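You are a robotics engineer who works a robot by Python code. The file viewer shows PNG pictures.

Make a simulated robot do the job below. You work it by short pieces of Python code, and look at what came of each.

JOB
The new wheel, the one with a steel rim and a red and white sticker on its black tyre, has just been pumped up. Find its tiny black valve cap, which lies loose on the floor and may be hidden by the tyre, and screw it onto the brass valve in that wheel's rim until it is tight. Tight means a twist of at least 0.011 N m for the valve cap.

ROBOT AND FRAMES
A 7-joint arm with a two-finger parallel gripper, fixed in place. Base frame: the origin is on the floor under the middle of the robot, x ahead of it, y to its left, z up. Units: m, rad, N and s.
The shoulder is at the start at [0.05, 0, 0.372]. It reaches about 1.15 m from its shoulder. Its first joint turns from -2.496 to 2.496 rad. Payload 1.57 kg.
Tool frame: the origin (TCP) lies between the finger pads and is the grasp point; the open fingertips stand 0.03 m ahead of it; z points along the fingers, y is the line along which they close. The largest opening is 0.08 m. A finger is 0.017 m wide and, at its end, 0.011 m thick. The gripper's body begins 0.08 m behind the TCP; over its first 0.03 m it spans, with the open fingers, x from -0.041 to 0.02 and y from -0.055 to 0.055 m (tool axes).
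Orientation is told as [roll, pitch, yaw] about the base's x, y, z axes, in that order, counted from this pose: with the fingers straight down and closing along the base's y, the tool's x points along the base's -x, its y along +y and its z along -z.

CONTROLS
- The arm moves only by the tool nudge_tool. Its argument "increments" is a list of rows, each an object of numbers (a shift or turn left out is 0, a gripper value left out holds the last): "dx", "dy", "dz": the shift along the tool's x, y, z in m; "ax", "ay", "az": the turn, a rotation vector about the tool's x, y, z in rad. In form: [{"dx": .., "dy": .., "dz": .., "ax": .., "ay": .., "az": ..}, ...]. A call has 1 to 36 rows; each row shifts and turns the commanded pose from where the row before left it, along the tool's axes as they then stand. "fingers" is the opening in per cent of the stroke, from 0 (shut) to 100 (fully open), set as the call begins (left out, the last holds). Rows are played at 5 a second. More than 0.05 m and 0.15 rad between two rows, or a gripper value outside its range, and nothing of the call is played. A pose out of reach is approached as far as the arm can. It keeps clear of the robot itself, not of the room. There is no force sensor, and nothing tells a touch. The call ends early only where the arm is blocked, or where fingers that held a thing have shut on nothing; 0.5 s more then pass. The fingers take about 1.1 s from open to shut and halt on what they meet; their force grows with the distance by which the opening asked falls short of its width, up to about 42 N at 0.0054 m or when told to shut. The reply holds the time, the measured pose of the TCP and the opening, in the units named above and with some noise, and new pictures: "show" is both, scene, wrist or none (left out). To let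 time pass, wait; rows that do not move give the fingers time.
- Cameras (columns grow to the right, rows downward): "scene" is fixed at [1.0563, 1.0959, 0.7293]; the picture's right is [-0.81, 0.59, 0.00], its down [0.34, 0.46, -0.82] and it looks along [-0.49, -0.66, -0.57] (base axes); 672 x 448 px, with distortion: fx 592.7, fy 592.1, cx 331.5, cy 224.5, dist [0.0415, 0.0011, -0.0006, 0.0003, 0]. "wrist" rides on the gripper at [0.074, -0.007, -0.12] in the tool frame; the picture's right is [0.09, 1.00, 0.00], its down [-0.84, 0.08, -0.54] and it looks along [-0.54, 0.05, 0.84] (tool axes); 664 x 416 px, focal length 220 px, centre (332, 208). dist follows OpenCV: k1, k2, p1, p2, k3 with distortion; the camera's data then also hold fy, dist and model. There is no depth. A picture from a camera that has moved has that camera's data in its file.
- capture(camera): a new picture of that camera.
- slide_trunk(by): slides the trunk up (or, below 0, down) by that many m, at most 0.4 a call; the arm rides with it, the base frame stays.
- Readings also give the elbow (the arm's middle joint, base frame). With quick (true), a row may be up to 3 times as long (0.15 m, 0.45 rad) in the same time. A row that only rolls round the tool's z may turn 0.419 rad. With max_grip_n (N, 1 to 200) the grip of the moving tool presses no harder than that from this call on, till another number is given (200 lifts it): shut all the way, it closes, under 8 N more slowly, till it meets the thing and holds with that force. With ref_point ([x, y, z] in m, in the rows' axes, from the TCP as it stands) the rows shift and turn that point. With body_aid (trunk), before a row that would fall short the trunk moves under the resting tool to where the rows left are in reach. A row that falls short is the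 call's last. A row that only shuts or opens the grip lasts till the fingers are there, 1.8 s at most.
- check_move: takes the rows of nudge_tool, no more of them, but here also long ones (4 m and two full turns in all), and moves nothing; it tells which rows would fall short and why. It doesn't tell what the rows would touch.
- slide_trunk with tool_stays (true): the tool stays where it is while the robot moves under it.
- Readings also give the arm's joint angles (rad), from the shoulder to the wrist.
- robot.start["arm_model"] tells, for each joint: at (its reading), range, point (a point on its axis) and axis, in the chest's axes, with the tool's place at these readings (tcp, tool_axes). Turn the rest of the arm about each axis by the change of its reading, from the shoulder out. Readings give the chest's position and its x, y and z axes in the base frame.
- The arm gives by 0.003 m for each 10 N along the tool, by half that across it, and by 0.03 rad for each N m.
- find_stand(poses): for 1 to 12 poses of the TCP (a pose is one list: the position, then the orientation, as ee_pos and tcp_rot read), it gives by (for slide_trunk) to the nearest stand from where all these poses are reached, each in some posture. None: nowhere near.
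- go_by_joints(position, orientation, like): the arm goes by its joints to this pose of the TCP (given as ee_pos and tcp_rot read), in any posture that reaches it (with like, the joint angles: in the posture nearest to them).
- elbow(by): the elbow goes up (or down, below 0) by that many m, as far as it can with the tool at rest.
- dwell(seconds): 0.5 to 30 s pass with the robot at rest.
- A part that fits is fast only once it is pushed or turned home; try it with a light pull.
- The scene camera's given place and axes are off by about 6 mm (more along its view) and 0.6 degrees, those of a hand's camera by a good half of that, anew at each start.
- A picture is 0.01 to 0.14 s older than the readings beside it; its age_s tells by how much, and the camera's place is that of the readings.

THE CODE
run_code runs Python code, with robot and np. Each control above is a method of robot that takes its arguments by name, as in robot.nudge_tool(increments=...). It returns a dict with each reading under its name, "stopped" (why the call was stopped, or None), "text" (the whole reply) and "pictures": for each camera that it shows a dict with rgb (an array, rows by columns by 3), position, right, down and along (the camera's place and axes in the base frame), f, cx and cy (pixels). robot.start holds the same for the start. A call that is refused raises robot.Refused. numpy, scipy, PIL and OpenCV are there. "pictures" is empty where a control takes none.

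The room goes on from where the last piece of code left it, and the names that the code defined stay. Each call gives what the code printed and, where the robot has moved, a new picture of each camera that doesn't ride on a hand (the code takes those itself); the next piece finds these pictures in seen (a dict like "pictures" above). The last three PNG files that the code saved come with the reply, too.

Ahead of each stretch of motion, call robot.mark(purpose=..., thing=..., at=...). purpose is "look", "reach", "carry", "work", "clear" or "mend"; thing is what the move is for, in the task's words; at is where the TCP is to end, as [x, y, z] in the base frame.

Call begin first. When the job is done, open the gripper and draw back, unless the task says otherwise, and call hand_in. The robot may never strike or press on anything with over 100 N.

Request:
begin()

```text
The code runs in /workdir/runs/start0.
clock: 0.0
ee_pos: [0.1198, 0.5193, 0.3098]
tcp_rot: [-0.002, -0.002, 0.0]
gripper_width: 0.0799
joint angles: [-1.401, 0.225, -0.047, 0.438, 0.115, 0.236, 1.372]
elbow: [0.0919, 0.3819, 0.7604]
trunk travel left (down, up): [-0.092, 0.118]
chest position: [-0.0004, 0.0015, 0.4574]
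chest axes: [[1.0, 0.0004, 0.0002], [-0.0004, 1.0, -0.0038], [-0.0003, 0.0038, 1.0]]
at 0 s; pictures: scene
```

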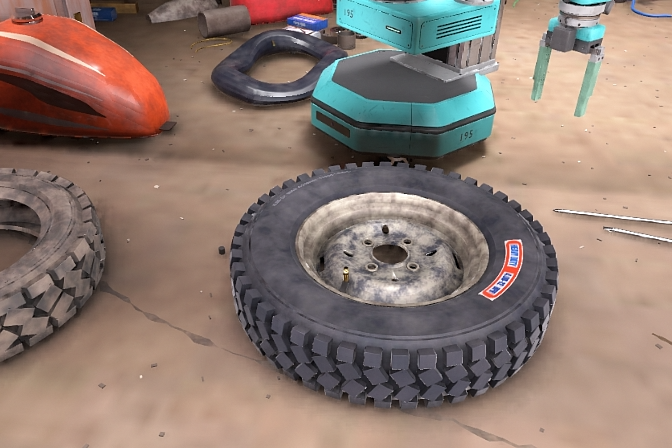

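```python
import cv2, json
from PIL import Image
print({k:(v if k not in('pictures',) else list(v.keys())) for k,v in robot.start.items()})
sc=robot.start['pictures']['scene']
print({k:v for k,v in sc.items() if k!='rgb'})
def zoom(p,box,s,name):
    im=p['rgb'] if isinstance(p,dict) else p
    c=im[box[1]:box[3],box[0]:box[2]]
    c=cv2.resize(np.ascontiguousarray(c).astype(np.uint8),None,fx=s,fy=s,interpolation=cv2.INTER_CUBIC)
    Image.fromarray(c).save(name)
zoom(sc,(0,0,672,448),2,'a.png')
zoom(sc,(200,220,380,310),7,'b.png')
r=robot.capture(camera='wrist')
w=r['pictures']['wrist']
print({k:v for k,v in w.items() if k!='rgb'})
zoom(w,(0,0,664,416),2,'c.png')
```

```text
{'stopped': None, 'text': 'clock: 0.0\nee_pos: [0.1198, 0.5193, 0.3098]\ntcp_rot: [-0.002, -0.002, 0.0]\ngripper_width: 0.0799\njoint angles: [-1.401, 0.225, -0.047, 0.438, 0.115, 0.236, 1.372]\nelbow: [0.0919, 0.3819, 0.7604]\ntrunk travel left (down, up): [-0.092, 0.118]\nchest position: [-0.0004, 0.0015, 0.4574]\nchest axes: [[1.0, 0.0004, 0.0002], [-0.0004, 1.0, -0.0038], [-0.0003, 0.0038, 1.0]]', 'clock': 0.0, 'ee_pos': [0.1198, 0.5193, 0.3098], 'tcp_rot': [-0.002, -0.002, 0.0], 'gripper_width': 0.0799, 'joint angles': [-1.401, 0.225, -0.047, 0.438, 0.115, 0.236, 1.372], 'elbow': [0.0919, 0.3819, 0.7604], 'trunk travel left (down, up)': [-0.092, 0.118], 'chest position': [-0.0004, 0.0015, 0.4574], 'chest axes': [[1.0, 0.0004, 0.0002], [-0.0004, 1.0, -0.0038], [-0.0003, 0.0038, 1.0]], 'pictures': ['scene', 'wrist'], 'arm_model': {'at': [-1.4008, 0.22532, -0.04747, 0.4386, 0.11502, 0.23649, 1.37218], 'range': [[-2.46091, 2.46091], [-0.41888, 0.64577], [-0.62832, 0.62832], [-0.29671, 0.64577], [-2.86234, 2.86234], [-0.68068, 0.68068], [-3.00197, 3.00197]], 'point': [[0.0501, -0.0014, -0.0848], [0.0582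, 0.0445, 0.1354], [0.0701, 0.1334, 0.2479], [0.0931, 0.3796, 0.3078], [0.1022, 0.4259, 0.2535], [0.1199, 0.5161, 0.0721], [0.1199, 0.5165, 0.0121]], 'axis': [[-0.0002, 0.0038, -1.0], [-2.9567, 0.5078, 0.0027], [0.2637, 1.5422, -1.2459], [-3.9648, 0.4413, -0.293], [0.1274, 0.6436, -0.7547], [-2.9415, 0.5895, 0.0062], [-0.0008, 0.0067, -1.0]], 'slides': [False, False, False, False, False, False, False], 'tcp': [0.1198, 0.5175, -0.1429], 'tool_axes': [[-1.0, -0.0009, 0.0007], [-0.0009, 1.0, 0.0067], [-0.0008, 0.0067, -1.0]]}}
{'position': array([1.0563, 1.0959, 0.7293]), 'right': array([-0.8061,  0.5918,  0.    ]), 'down': array([ 0.3384,  0.461 , -0.8203]), 'along': array([-0.4854, -0.6613, -0.5719]), 'f': 592.7, 'cx': 331.5, 'cy': 224.5, 'fy': 592.1, 'dist': array([ 0.0415,  0.0011, -0.0006,  0.0003,  0.    ]), 'model': 'radial', 'age_s': 0.072}
{'position': array([0.0464, 0.5122, 0.4302]), 'right': array([-0.0924,  0.9957, -0.0021]), 'down': array([0.8366, 0.0787, 0.542 ]), 'along': array([ 0.5399,  0.0484, -0.8404]), 'f': 220.5, 'cx': 332.0, 'cy': 208.0, 'age_s': 0.086}
at 0 s; pictures: a.png, b.png, c.png
```

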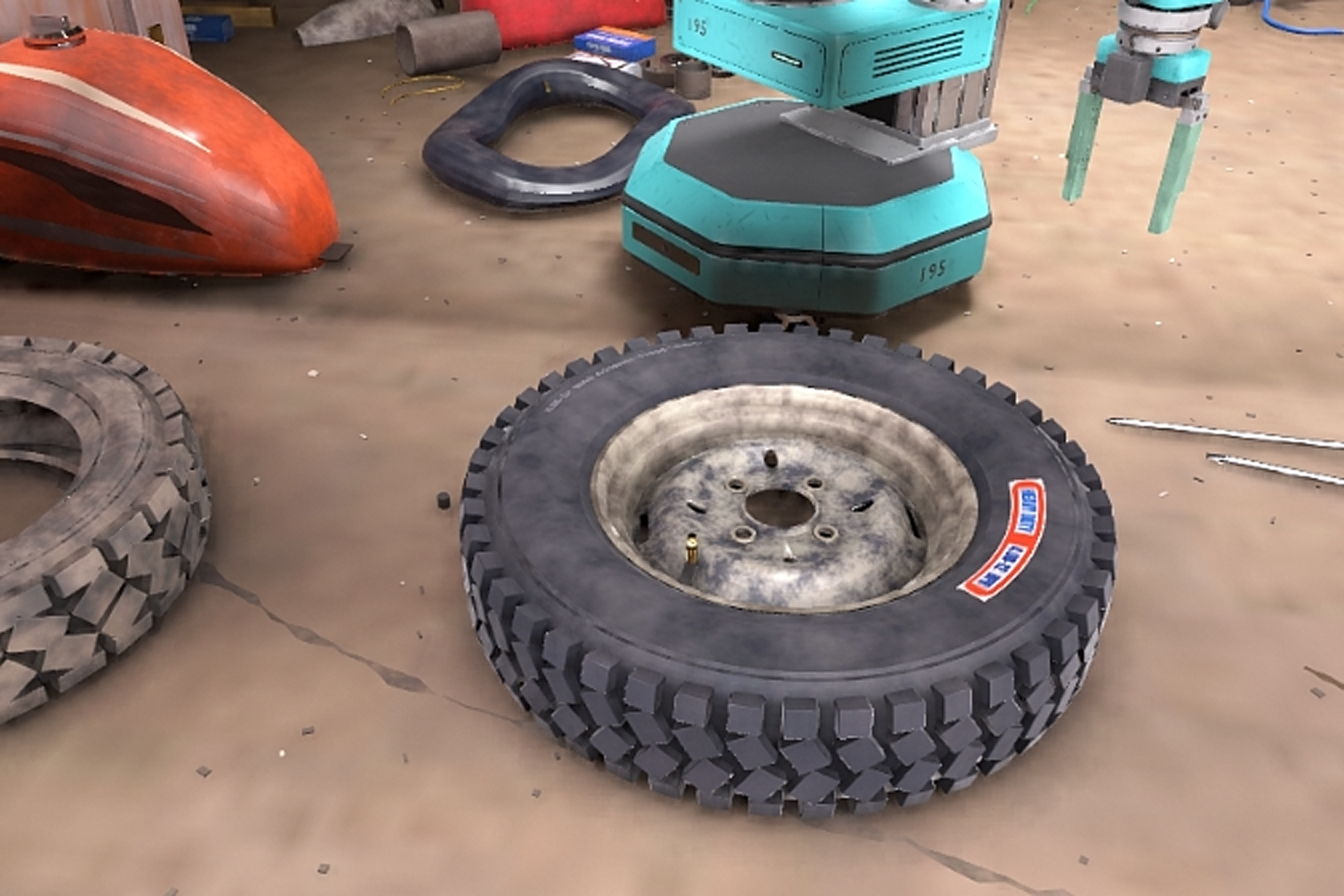

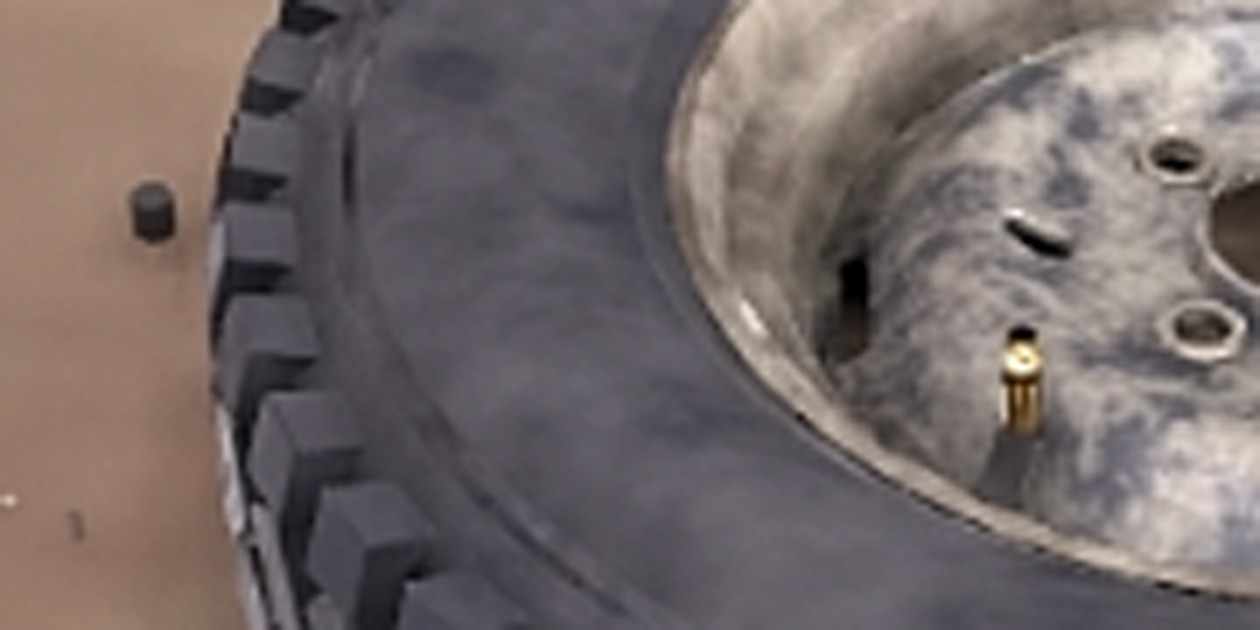

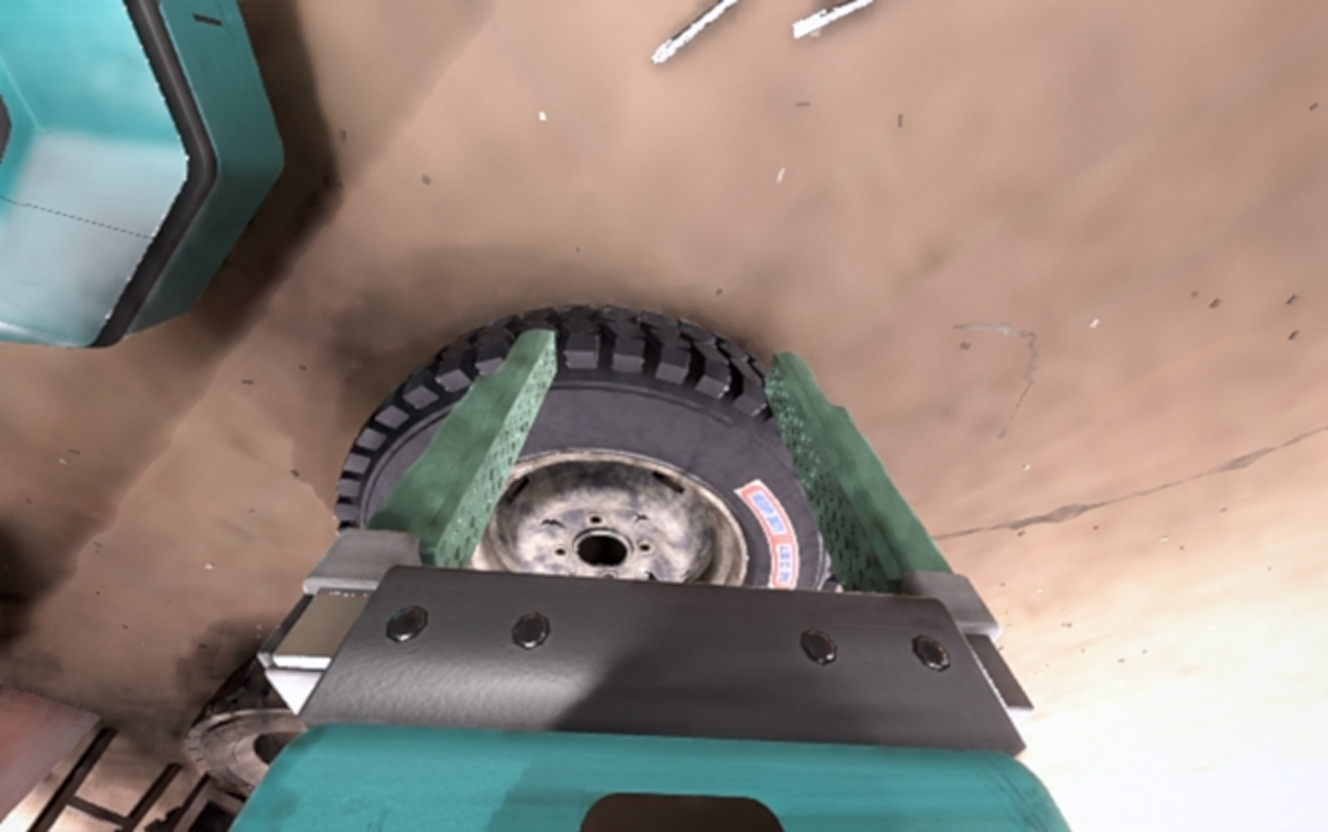

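```python
from scipy.spatial.transform import Rotation as Rot
from scipy.optimize import least_squares
np.set_printoptions(precision=4,suppress=True,linewidth=160)
def camR(p): return np.array([p['right'],p['down'],p['along']]).T
def ray(p,u,v):
    K=np.array([[p['f'],0,p['cx']],[0,p.get('fy',p['f']),p['cy']],[0,0,1.]])
    d=p.get('dist',None)
    xy=cv2.undistortPoints(np.array([[[u,v]]],float),K,None if d is None else np.array(d,float))[0,0]
    r=camR(p)@np.array([xy[0],xy[1],1]); return np.array(p['position']),r/np.linalg.norm(r)
def proj(p,X):
    X=np.atleast_2d(X).astype(float)
    K=np.array([[p['f'],0,p['cx']],[0,p.get('fy',p['f']),p['cy']],[0,0,1.]])
    Xc=(X-p['position'])@np.linalg.inv(camR(p)).T
    d=p.get('dist',np.zeros(5))
    return cv2.projectPoints(Xc,np.zeros(3),np.zeros(3),K,np.array(d,float))[0][:,0]
def onz(p,u,v,z):
    o,d=ray(p,u,v); return o+d*(z-o[2])/d[2]
def tri(rays):
    A=np.zeros((3,3));b=np.zeros(3)
    for o,d in rays:
        M=np.eye(3)-np.outer(d,d);A+=M;b+=M@o
    X=np.linalg.solve(A,b)
    return X,[np.linalg.norm(np.cross(X-o,d)) for o,d in rays]
print('cap',onz(sc,221.4,249.9,0.006))
print('hub',tri([ray(sc,389.5,253.7),ray(w,300.5,273.5)]))
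print('sticker corner',tri([ray(sc,521.5,239),ray(w,378.5,239.5)]), tri([ray(sc,504.5,240),ray(w,367,245.5)]))
for z in (0.08,0.1,0.12,0.14,0.16):
    print(z,'valve',onz(sc,345.4,270.8,z))
    pts=np.array([onz(sc,u/2,v/2,z) for u,v in [(590,485),(780,385),(980,500),(800,612),(650,575),(900,405),(650,410),(930,578)]])
    f=least_squares(lambda q:np.hypot(pts[:,0]-q[0],pts[:,1]-q[1])-q[2],[.5,.5,.15]);print(f.x,f.fun)
zoom(sc,(325,255,365,300),20,'a.png')
zoom(sc,(205,235,245,270),20,'b.png')
```

```text
cap [0.6734 0.2007 0.006 ]
hub (array([0.4692, 0.4743, 0.0727]), [np.float64(0.0008889054708919393), np.float64(0.000888905470891882)])
sticker corner (array([0.3038, 0.6219, 0.1224]), [np.float64(0.0011953310637467384), np.float64(0.0011953310637465304)]) (array([0.3243, 0.6041, 0.1183]), [np.float64(0.0004022467390132223), np.float64(0.0004022467390131602)])
0.08 valve [0.5685 0.4718 0.08  ]
[0.4471 0.4539 0.1758] [ 0.0024 -0.006   0.0001 -0.0012  0.0024  0.0074 -0.0017 -0.0033]
0.1 valve [0.5835 0.491  0.1   ]
[0.4659 0.4737 0.1704] [ 0.0023 -0.0058  0.0001 -0.0011  0.0023  0.0071 -0.0017 -0.0032]
0.12 valve [0.5985 0.5102 0.12  ]
[0.4846 0.4934 0.165 ] [ 0.0023 -0.0056  0.0001 -0.0011  0.0022  0.0069 -0.0016 -0.0031]
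0.14 valve [0.6136 0.5294 0.14  ]
[0.5034 0.5132 0.1596] [ 0.0022 -0.0055  0.0001 -0.0011  0.0021  0.0067 -0.0016 -0.003 ]
0.16 valve [0.6286 0.5487 0.16  ]
[0.5222 0.533  0.1542] [ 0.0021 -0.0053  0.0001 -0.001   0.0021  0.0065 -0.0015 -0.0029]
at 0 s; pictures: a.png, b.png
```

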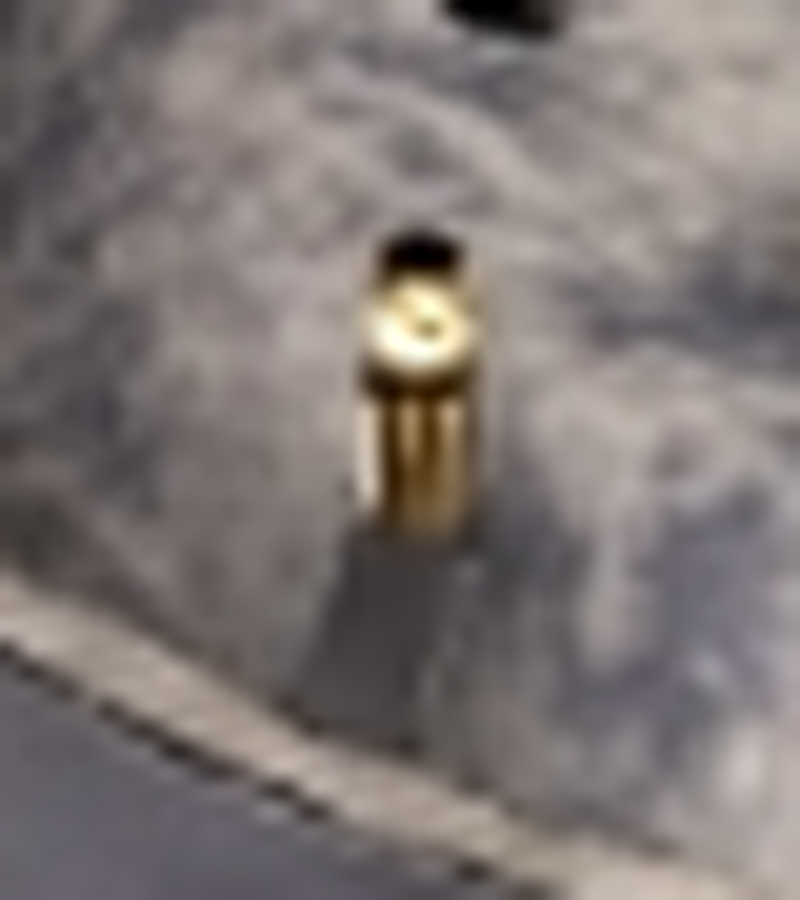

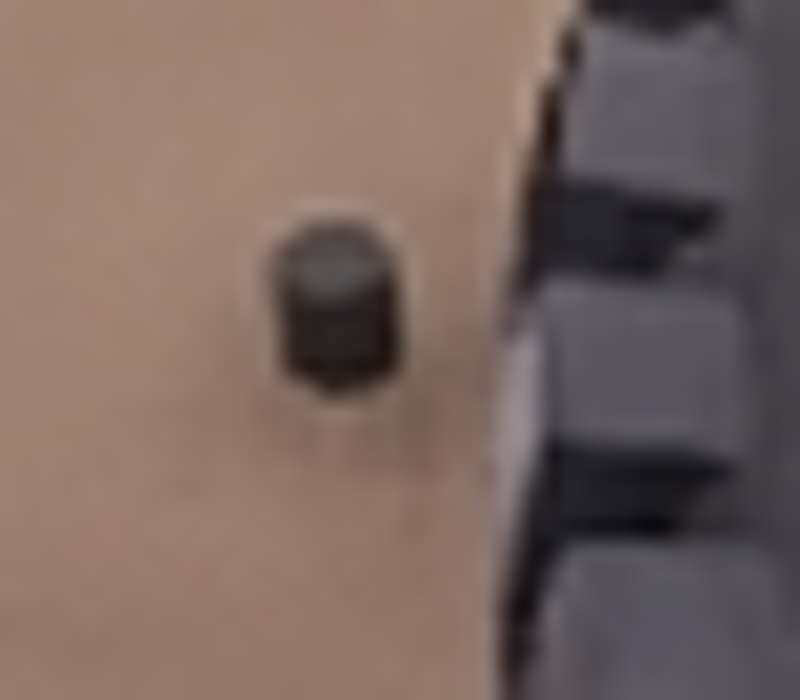

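```python
R0=np.diag([-1.,1,-1])
def Rof(rpy): return Rot.from_euler('xyz',rpy).as_matrix()@R0
def rpyof(R): return Rot.from_matrix(R@R0.T).as_euler('xyz')
def rows_from(p0,Ra,poses):
    rows=[];p=np.array(p0,float);R=Ra
    for q,S in poses:
        d=R.T@(q-p);a=Rot.from_matrix(R.T@S).as_rotvec()
        rows.append(dict(dx=float(d[0]),dy=float(d[1]),dz=float(d[2]),ax=float(a[0]),ay=float(a[1]),az=float(a[2])));p=q;R=S
    return rows
def path(p0,Ra,p1,Rb,ctrl=None,step=0.04,astep=0.13,nmin=2,rv=None):
    p0=np.array(p0,float);p1=np.array(p1,float)
    P=[p0]+[np.array(c,float) for c in (ctrl or [])]+[p1]
    def bez(t):
        Q=P
        while len(Q)>1: Q=[(1-t)*a+t*b for a,b in zip(Q[:-1],Q[1:])]
        return Q[0]
    if rv is None: rv=Rot.from_matrix(Ra.T@Rb).as_rotvec()
    n=nmin
    while True:
        u=np.linspace(0,1,n+1); ts=0.6*u+0.4*(3*u*u-2*u**3)
        pts=np.array([bez(t) for t in ts])
        if np.linalg.norm(np.diff(pts,axis=0),axis=1).max()<=step and np.diff(ts).max()*np.linalg.norm(rv)<=astep: break
        n+=1
    return [(pts[i],Ra@Rot.from_rotvec(rv*ts[i]).as_matrix()) for i in range(1,n+1)]
def snap(cam,n=6):
    rs=[robot.capture(camera=cam) for i in range(n)]
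    ps=[r['pictures'][cam] for r in rs]
    p=dict(ps[0]); p['rgb']=np.mean([q['rgb'].astype(float) for q in ps],0)
    for k in('position','right','down','along'): p[k]=np.mean([q[k] for q in ps],0)
    if 'ee_pos' in rs[0]:
        p['ee']=np.mean([r['ee_pos'] for r in rs],0); p['R']=Rot.from_matrix([Rof(r['tcp_rot']) for r in rs]).mean().as_matrix()
        p['ee_sd']=np.std([r['ee_pos'] for r in rs],0)
    p['pos_sd']=np.std([q['position'] for q in ps],0)
    p['noise']=np.std([q['rgb'].astype(float) for q in ps],0).mean()
    p['text']=rs[-1]['text']
    return p
S0=snap('scene',8);W0=snap('wrist',6)
print(W0['text'],W0['pos_sd'],W0['noise'],S0['noise'],W0.get('ee'),W0.get('ee_sd'))
zoom(S0,(325,255,365,300),20,'a.png')
zoom(S0,(205,235,245,270),20,'b.png')
pc=np.array(robot.start['ee_pos']);Rc=Rof(robot.start['tcp_rot'])
leg1=path(pc,Rc,[0.51,0.355,0.25],Rof([0,0,1.2]))
leg2=path(*leg1[-1],[0.675,0.198,0.13],Rof([0,0,2.2]),ctrl=[[0.675,0.22,0.24]])
leg3=path(*leg2[-1],[0.673,0.2,0.033],Rof([0,0,2.2]))
print(len(leg1),len(leg2),len(leg3))
print(robot.check_move(increments=rows_from(pc,Rc,leg1+leg2+leg3))['text'])
print(robot.find_stand(poses=[[0.673,0.2,0.033,0,0,2.2],[0.585,0.49,0.13,0,0,3.1]])['text'])
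```

```text
taken [0. 0. 0.] 5.809450535363945 0.7032884046765627 None None
13 10 3
every row is in reach
by: 0.0
at 0 s; pictures: scene, a.png, b.png
```

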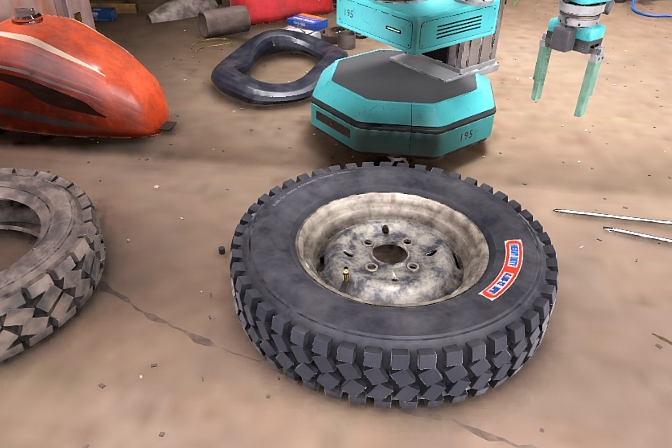

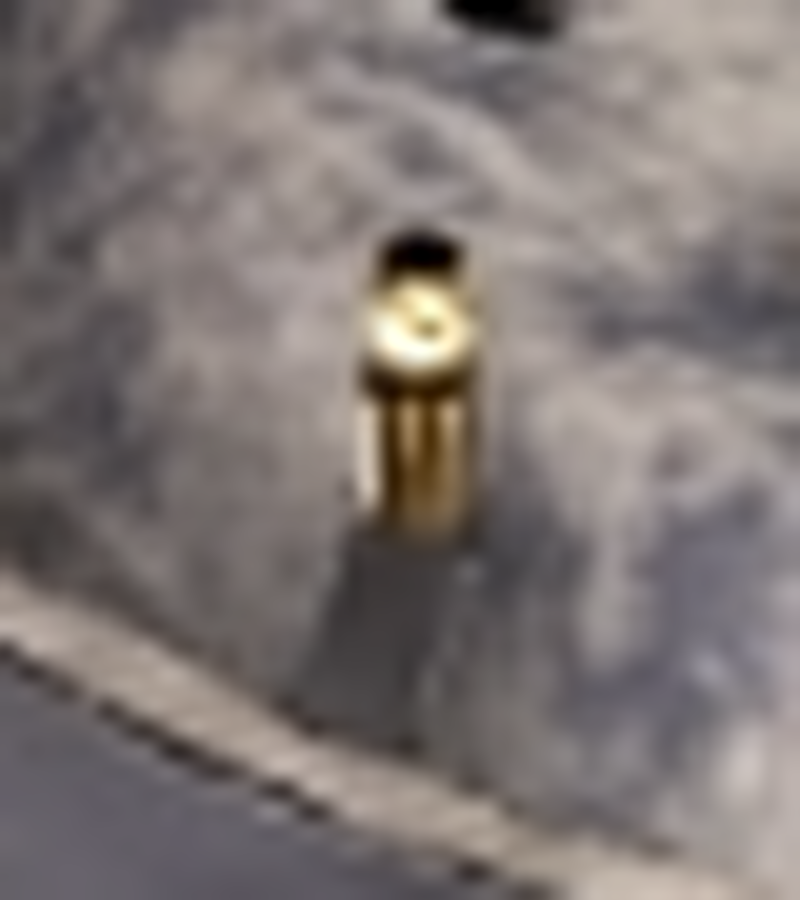

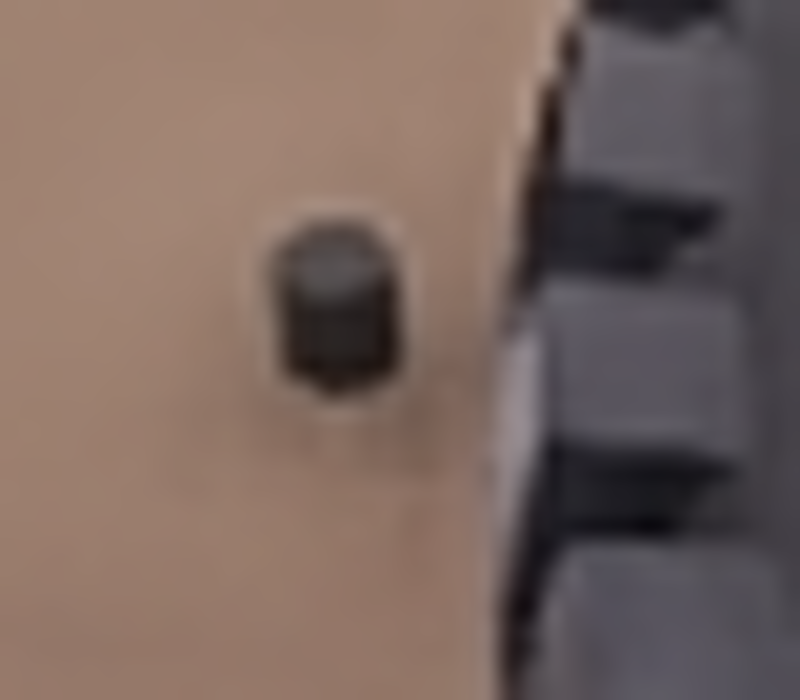

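```python
LOG=[]
def run(poses,**kw):
    global pc,Rc,last
    r=robot.nudge_tool(increments=rows_from(pc,Rc,poses),**kw)
    pc,Rc=poses[-1]; last=r
    print(r['text']); print('stopped',r['stopped'],'cmd',pc,rpyof(Rc),'err',np.array(r['ee_pos'])-pc,Rot.from_matrix(Rof(r['tcp_rot'])@Rc.T).as_rotvec())
    LOG.append((pc.copy(),Rc.copy(),r))
    return r
def wsnap(n=16):
    p=snap('wrist',n); p['ee']=np.array(last['ee_pos']);p['R']=Rof(last['tcp_rot']);p['gw']=last['gripper_width'];p['pc']=pc.copy();p['Rc']=Rc.copy(); return p
last=robot.start
W0=wsnap()
robot.mark(purpose='reach',thing='valve cap',at=[0.673,0.2,0.033])
r=run(leg1)
W1=wsnap();S1=snap('scene',3)
zoom(W1,(0,0,664,416),2,'a.png')
u,v=proj(W1,[0.585,0.49,0.1])[0];print(u,v)
zoom(W1,(int(u)-40,int(v)-35,int(u)+40,int(v)+35),12,'b.png')
```

```text
clock: 3.7
ee_pos: [0.5094, 0.357, 0.2507]
tcp_rot: [0.004, -0.002, 1.199]
gripper_width: 0.0799
joint angles: [-1.019, 0.29, 0.36, 0.344, -0.593, 0.283, -0.353]
elbow: [0.4033, 0.2349, 0.6878]
joints allow a turn about the tool's z of: [3.491, -2.618]
trunk travel left (down, up): [-0.092, 0.118]
chest position: [0.0004, 0.0014, 0.4572]
chest axes: [[1.0, 0.0, -0.0019], [0.0, 1.0, -0.003], [0.0019, 0.003, 1.0]]
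stopped None cmd [0.51  0.355 0.25 ] [0.  0.  1.2] err [-0.0006  0.002   0.0007] [ 0.0033  0.003  -0.001 ]
310.4817609412415 232.60147654904742
at 4 s; pictures: scene, a.png, b.png
```

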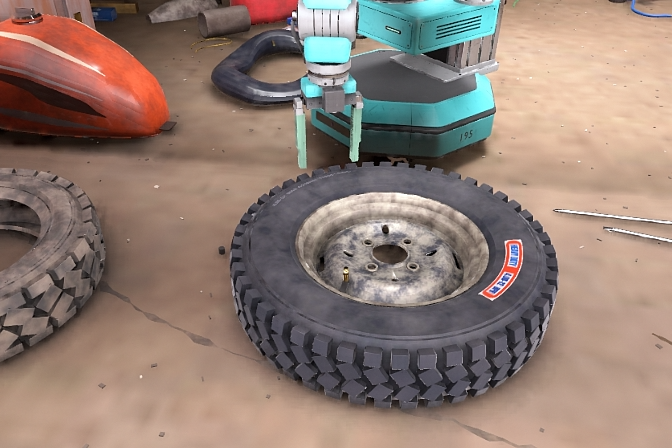

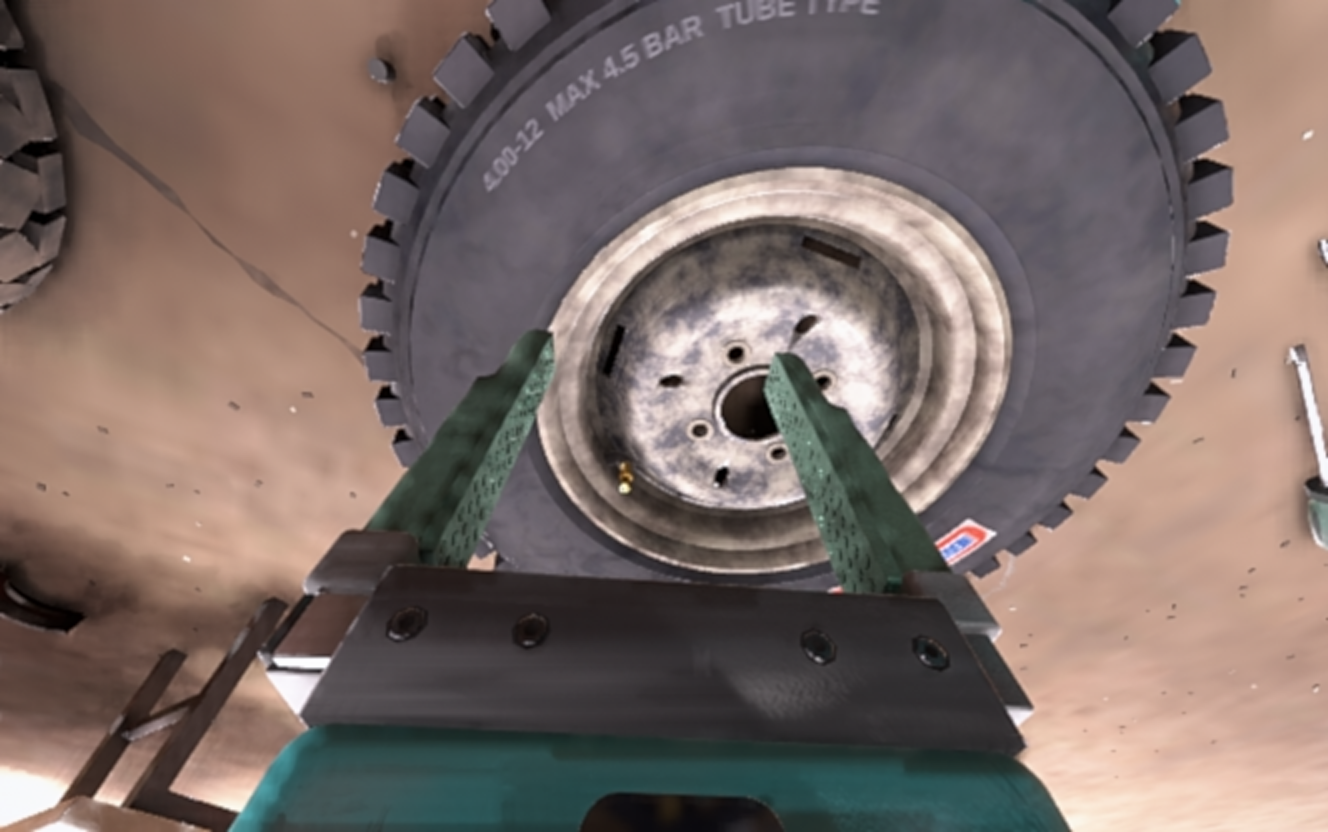

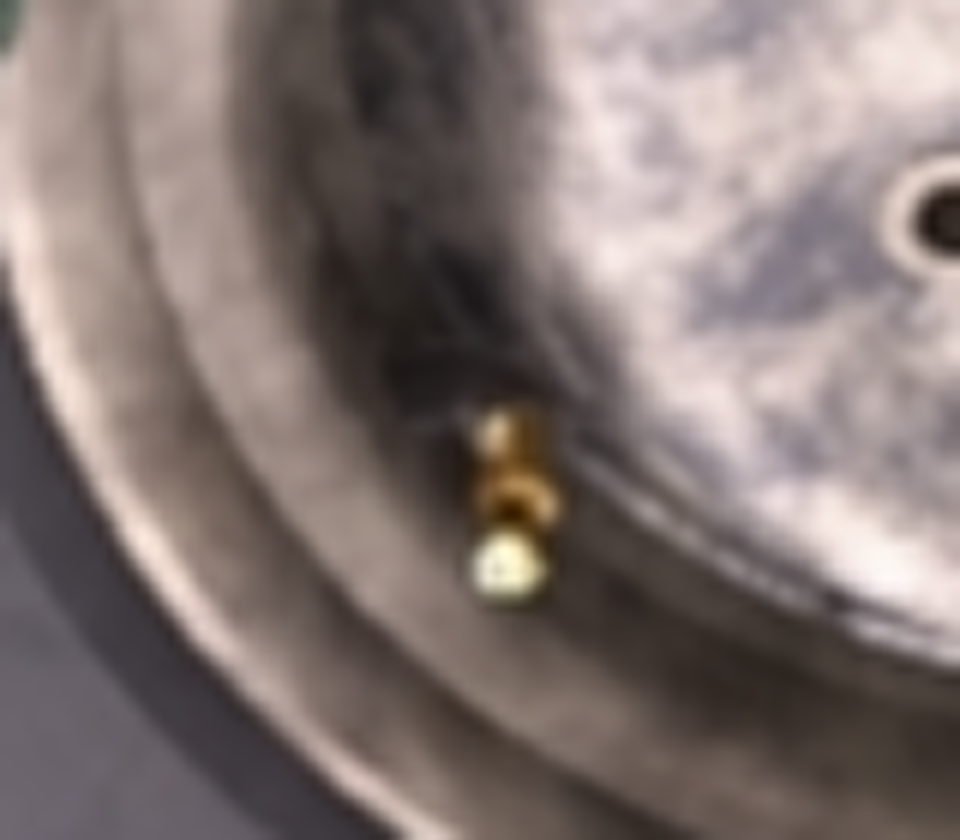

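```python
print('top/bright',tri([ray(S0,345.6,270.9),ray(W1,312.0,243.75)]))
print('top/dark',tri([ray(S0,345.5,267.8),ray(W1,312.0,243.75)]))
print('collar/bright',tri([ray(S0,345.6,270.9),ray(W1,312.6,238.2)]))
print('base',tri([ray(S0,345.5,280.5),ray(W1,311.8,232.5)]))
print('cap',tri([ray(S0,221.4,249.9),ray(W1,190,35)]),onz(W1,190,35,0.006))
for a,b in [((736,485),(737,353)),((744,535),(699,430)),((825,533),(779,453)),((815,484),(822,381))]:
    print(tri([ray(S0,a[0]/2-.25,a[1]/2-.25),ray(W1,b[0]/2-.25,b[1]/2-.25)]))
for uv in [(435,75),(398,135),(375,200),(487,15),(1232,205),(1210,75)]:
    print(onz(W1,uv[0]/2,uv[1]/2,0.105))
zoom(W1,(165,10,215,60),16,'a.png')
zoom(W1,(292,218,332,258),20,'b.png')
```

```text
top/bright (array([0.5887, 0.5025, 0.1104]), [np.float64(0.002715263354670117), np.float64(0.0027152633546701174)])
top/dark (array([0.5871, 0.4995, 0.1142]), [np.float64(0.0024085120743809678), np.float64(0.0024085120743809647)])
collar/bright (array([0.5853, 0.4968, 0.1049]), [np.float64(0.0018719270719617087), np.float64(0.001871927071961838)])
base (array([0.5881, 0.4994, 0.0871]), [np.float64(0.0011081462871598328), np.float64(0.0011081462871598573)])
cap (array([ 0.6675,  0.1976, -0.0013]), [np.float64(0.005035689144260692), np.float64(0.005035689144260518)]) [0.6599 0.2029 0.006 ]
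(array([0.4802, 0.4288, 0.0778]), [np.float64(0.0029666748785255217), np.float64(0.0029666748785254476)])
(array([0.5216, 0.4886, 0.0769]), [np.float64(0.0015898440529572028), np.float64(0.0015898440529569767)])
(array([0.463 , 0.5289, 0.078 ]), [np.float64(0.0020546517672503715), np.float64(0.002054651767250466)])
(array([0.4218, 0.4701, 0.0779]), [np.float64(0.001584872664961073), np.float64(0.0015848726649611742)])
[0.5902 0.2342 0.105 ]
[0.6215 0.2504 0.105 ]
[0.6513 0.273  0.105 ]
[0.5558 0.2216 0.105 ]
[0.1993 0.4057 0.105 ]
[0.2322 0.337  0.105 ]
at 4 s; pictures: a.png, b.png
```

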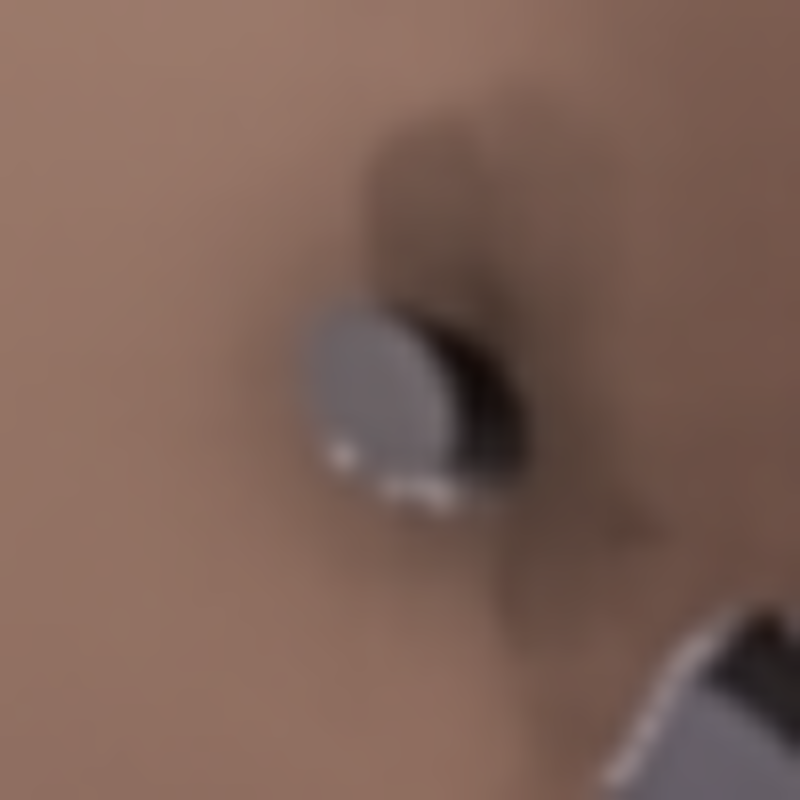

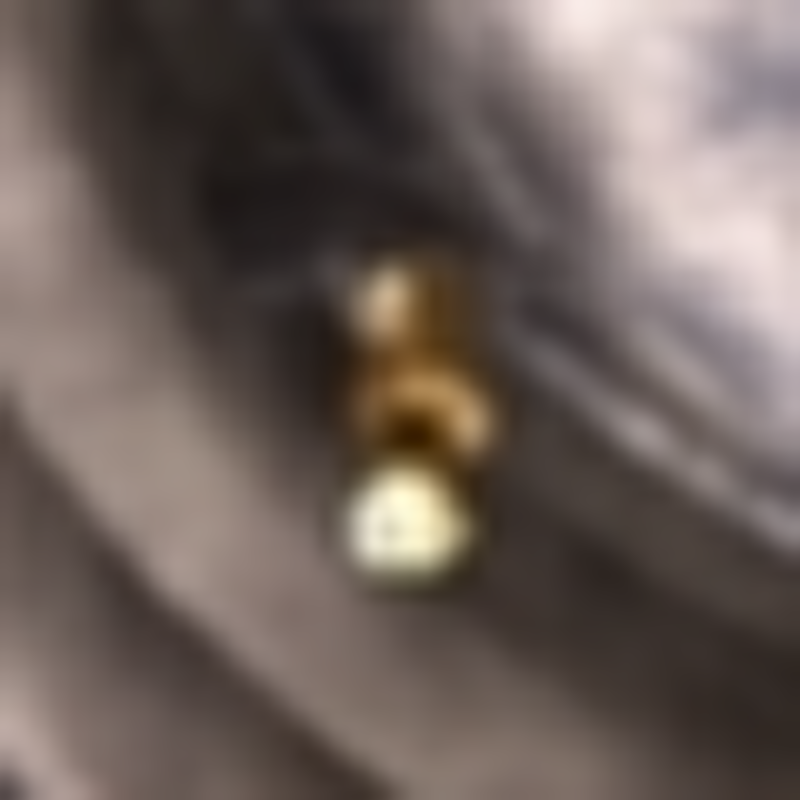

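```python
leg2=path(pc,Rc,[0.664,0.2,0.125],Rof([0,0,2.2]),ctrl=[[0.668,0.205,0.24]])
r=run(leg2,fingers=45)
W2=wsnap();S2=snap('scene',3)
zoom(W2,(0,0,664,416),2,'a.png')
u,v=proj(W2,[0.662,0.201,0.006])[0];print(u,v)
zoom(W2,(int(u)-30,int(v)-30,int(u)+30,int(v)+30),14,'b.png')
```

```text
clock: 6.2
ee_pos: [0.6627, 0.2025, 0.1233]
tcp_rot: [-0.003, 0.0, 2.204]
gripper_width: 0.036
joint angles: [-0.742, 0.445, 0.332, 0.227, -0.183, 0.286, -1.99]
elbow: [0.5055, 0.1641, 0.5546]
joints allow a turn about the tool's z of: [5.236, -1.047]
trunk travel left (down, up): [-0.092, 0.118]
chest position: [0.0009, 0.0011, 0.4572]
chest axes: [[1.0, 0.0001, -0.0028], [-0.0001, 1.0, -0.0024], [0.0028, 0.0024, 1.0]]
stopped None cmd [0.664 0.2   0.125] [0.  0.  2.2] err [-0.0013  0.0025 -0.0017] [ 0.0018 -0.0024  0.004 ]
334.9757515350321 147.5231253728091
at 6 s; pictures: scene, a.png, b.png
```

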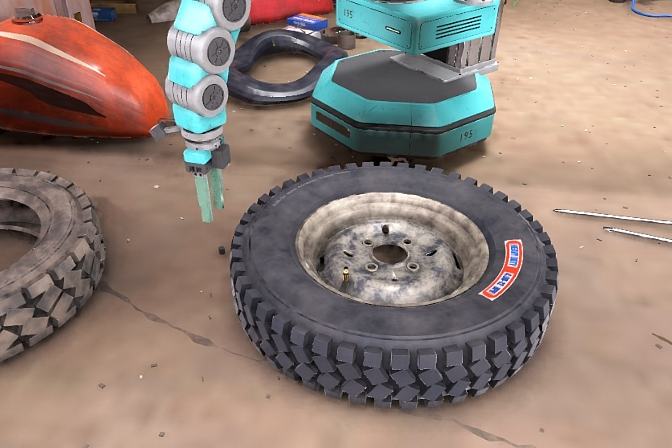

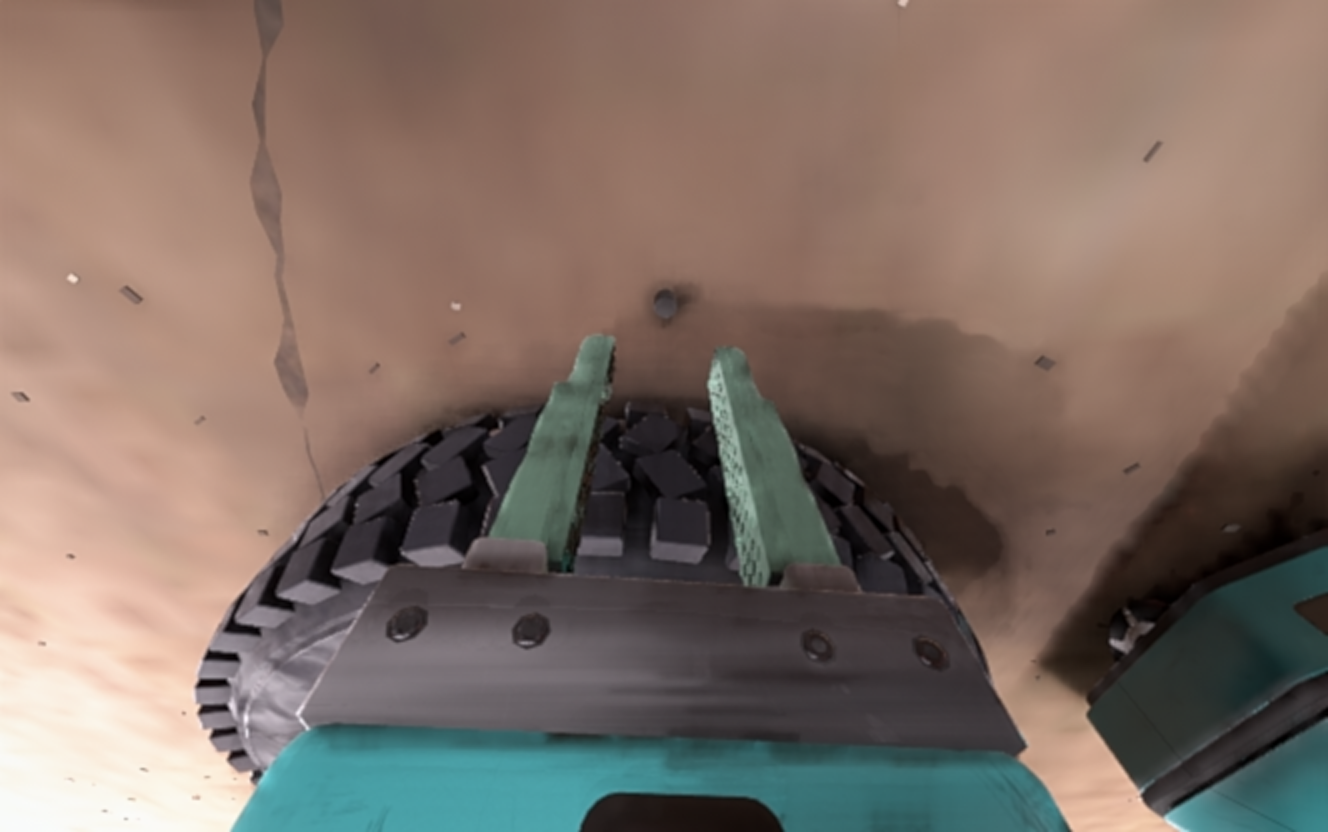

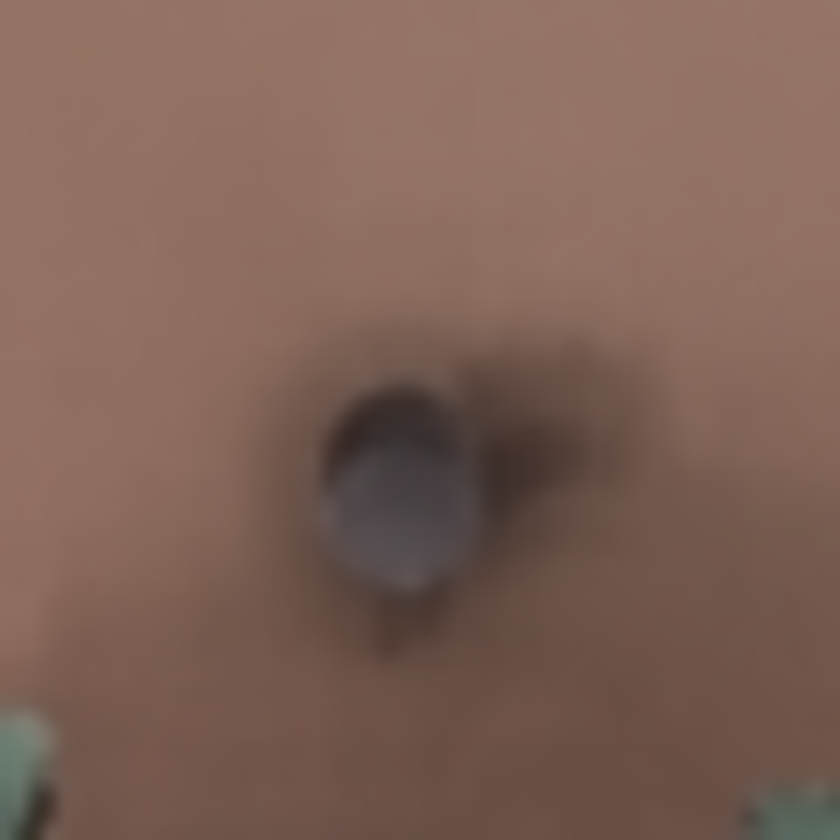

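```python
for W in (W0,W1,W2):
    print(W['R'].T@(W['position']-W['ee']), (W['R'].T@camR(W)).T.ravel())
print(onz(W2,332.3,153.3,0.013),onz(W1,188.6,34.2,0.013),tri([ray(W2,332.3,153.3),ray(W1,188.6,34.2)]))
def zoomo(p,box,s,name,lines=(),pts=(),gain=1):
    c=np.clip(p['rgb'][box[1]:box[3],box[0]:box[2]]*gain,0,255)
    c=np.clip(cv2.resize(np.ascontiguousarray(c).astype(np.float32),None,fx=s,fy=s,interpolation=cv2.INTER_CUBIC),0,255).astype(np.uint8)
    T=lambda q:((np.array(q)-box[:2]+.5)*s-.5)
    for L in lines: cv2.polylines(c,[(T(L)*16).astype(np.int32)],False,(255,0,0),1,cv2.LINE_AA,4)
    for q in pts: cv2.drawMarker(c,tuple(int(round(x)) for x in T(q)),(0,255,255),cv2.MARKER_CROSS,9,1)
    if name: Image.fromarray(c).save(name)
    return c
def fingerlines(W):
    L=[]
    for s in(-1,1):
        y0=s*W['gw']/2;y1=y0+s*.011
        for P in ([(.0085,y0,-.08),(.0085,y0,.03),(-.0085,y0,.03),(-.0085,y0,-.08)],[(.0085,y0,.03),(.0085,y1,.03),(.0085,y1,0)]):
            L.append(proj(W,W['ee']+np.array(P)@W['R'].T))
    return L
zoomo(W2,(235,150,435,300),6,'a.png',fingerlines(W2));zoomo(W0,(180,150,480,305),4,'b.png',fingerlines(W0))
zoomo(W2,(275,155,395,215),11,'c.png')
```

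```text
[ 0.0732 -0.0073 -0.1205] [ 0.0924  0.9957 -0.0001 -0.8377  0.0776 -0.5405 -0.5382  0.0501  0.8414]
[ 0.0727 -0.009  -0.121 ] [ 0.0916  0.9958  0.0006 -0.8369  0.0773 -0.5418 -0.5397  0.0491  0.8405]
[ 0.0749 -0.009  -0.1187] [ 0.0926  0.9957 -0.0028 -0.8359  0.0762 -0.5436 -0.5411  0.0527  0.8393]
[0.6615 0.2059 0.013 ] [0.6579 0.2033 0.013 ] (array([0.6599, 0.2046, 0.0113]), [np.float64(0.002124064596177642), np.float64(0.0021240645961775376)])
at 6 s; pictures: a.png, b.png, c.png
```

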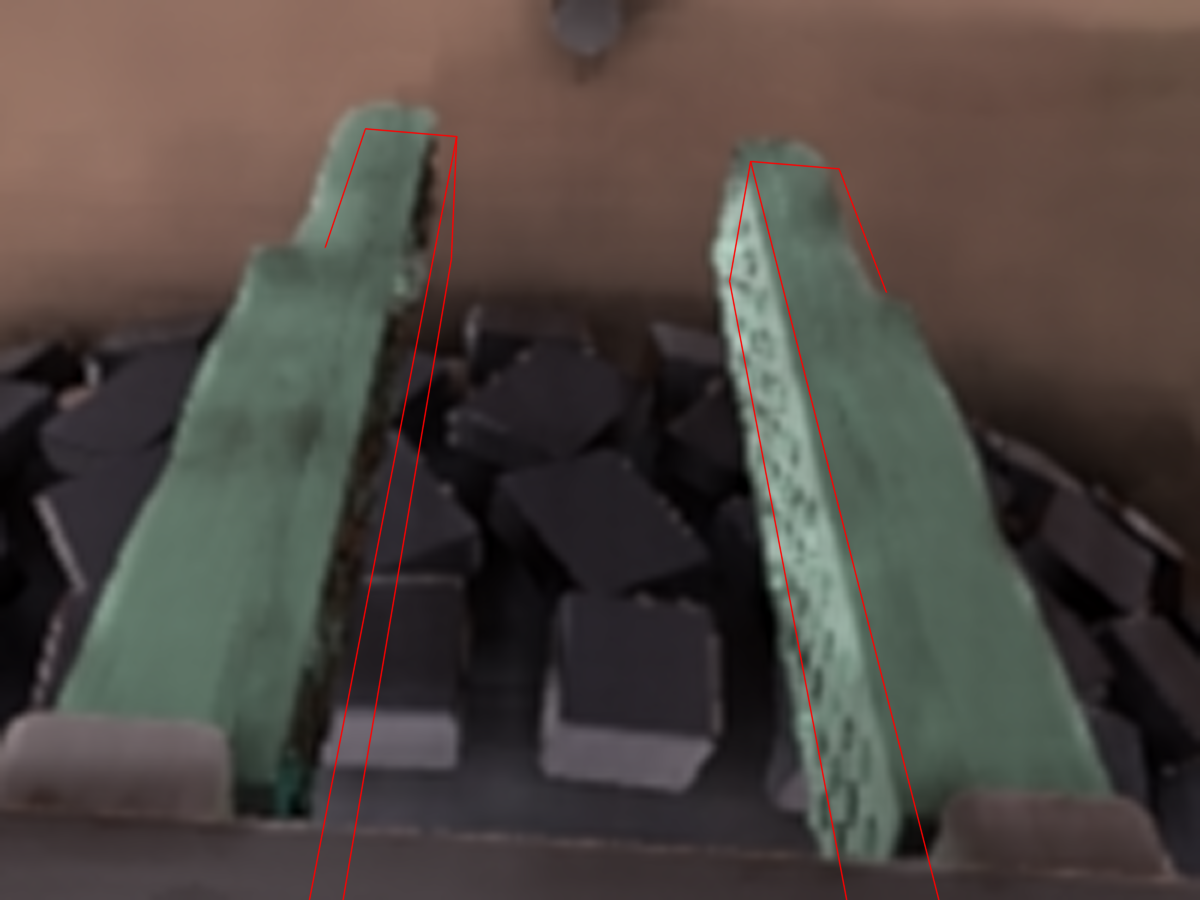

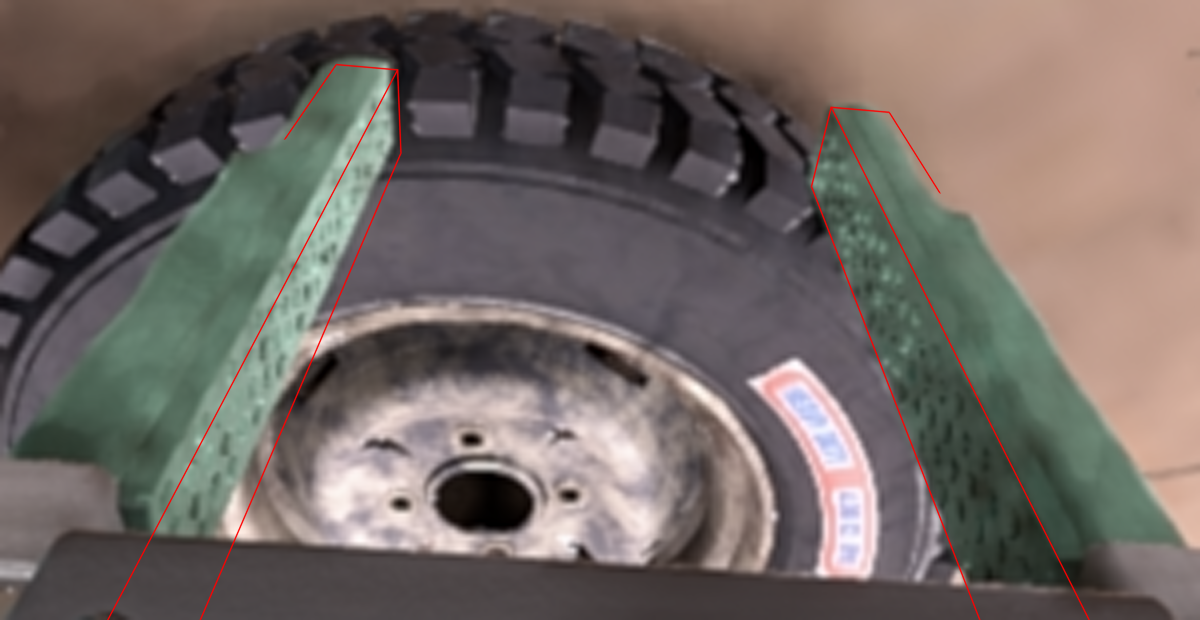

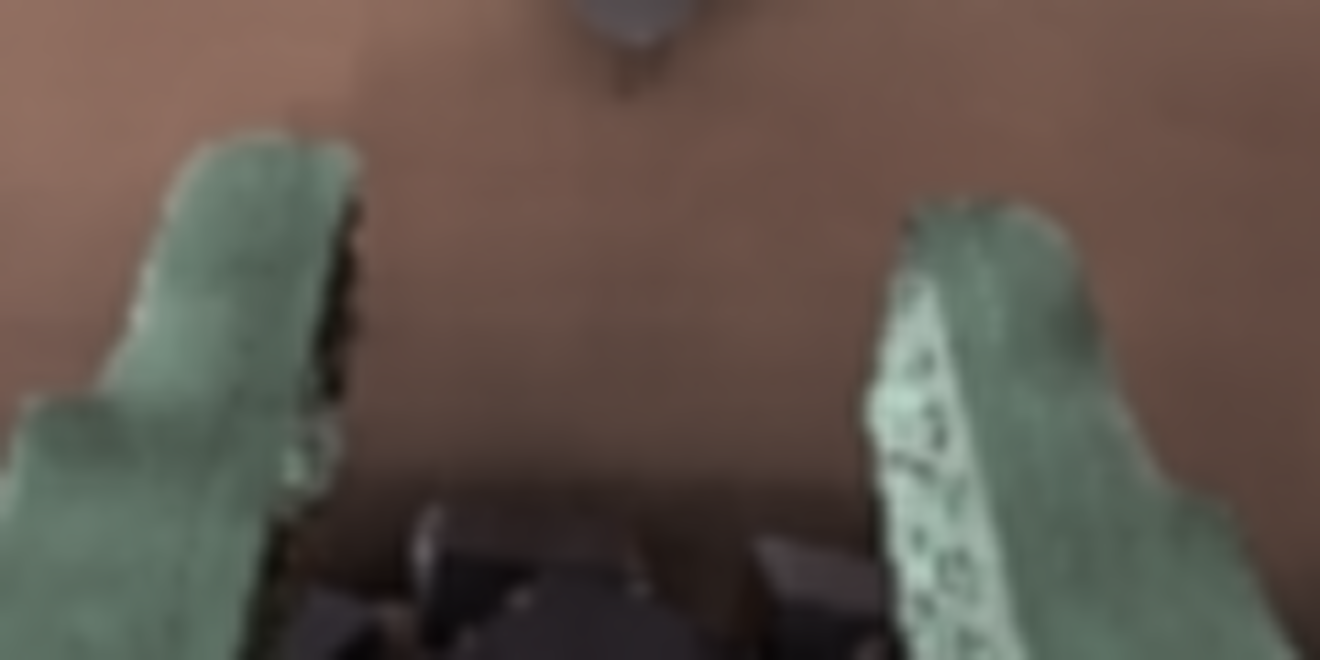

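```python
print(W1['pos_sd'],W2['pos_sd'],W2['position'])
for i in range(4):
    r=robot.capture(camera='wrist');p=r['pictures']['wrist'];print(p['position'],p['along'],p['right'],p['age_s'],[k for k in r])
p=robot.start['pictures']['wrist'];print(p['position'],p['along'],p['right'], W0['position'],W0['along'])
W2b=wsnap()
for W in (W0,W1,W2,W2b):
    print(W['Rc'].T@(W['position']-W['pc']), (W['Rc'].T@camR(W)).T.ravel())
zoomo(W2b,(304,117,364,177),14,'a.png')
```

```text
[0. 0. 0.] [0. 0. 0.] [0.714  0.1472 0.242 ]
[0.714  0.1472 0.242 ] [-0.3606  0.4065 -0.8395] [-0.7479 -0.6638 -0.0002] 0.071 ['stopped', 'text', 'taken', 'pictures']
[0.714  0.1472 0.242 ] [-0.3606  0.4065 -0.8395] [-0.7479 -0.6638 -0.0002] 0.071 ['stopped', 'text', 'taken', 'pictures']
[0.714  0.1472 0.242 ] [-0.3606  0.4065 -0.8395] [-0.7479 -0.6638 -0.0002] 0.071 ['stopped', 'text', 'taken', 'pictures']
[0.714  0.1472 0.242 ] [-0.3606  0.4065 -0.8395] [-0.7479 -0.6638 -0.0002] 0.071 ['stopped', 'text', 'taken', 'pictures']
[0.0464 0.5122 0.4302] [ 0.5399  0.0484 -0.8404] [-0.0924  0.9957 -0.0021] [0.0464 0.5122 0.4302] [ 0.5399  0.0484 -0.8404]
[ 0.0732 -0.0073 -0.1205] [ 0.0924  0.9957 -0.0001 -0.8377  0.0776 -0.5405 -0.5382  0.0501  0.8414]
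[ 0.0713 -0.0081 -0.1215] [ 0.0906  0.9958 -0.0032 -0.8359  0.0743 -0.5438 -0.5414  0.0519  0.8392]
[ 0.0721 -0.0094 -0.117 ] [ 0.0965  0.9953  0.0002 -0.8356  0.0812 -0.5434 -0.5409  0.0523  0.8395]
[ 0.0721 -0.0094 -0.117 ] [ 0.0965  0.9953  0.0002 -0.8356  0.0812 -0.5434 -0.5409  0.0523  0.8395]
at 6 s; pictures: a.png
```

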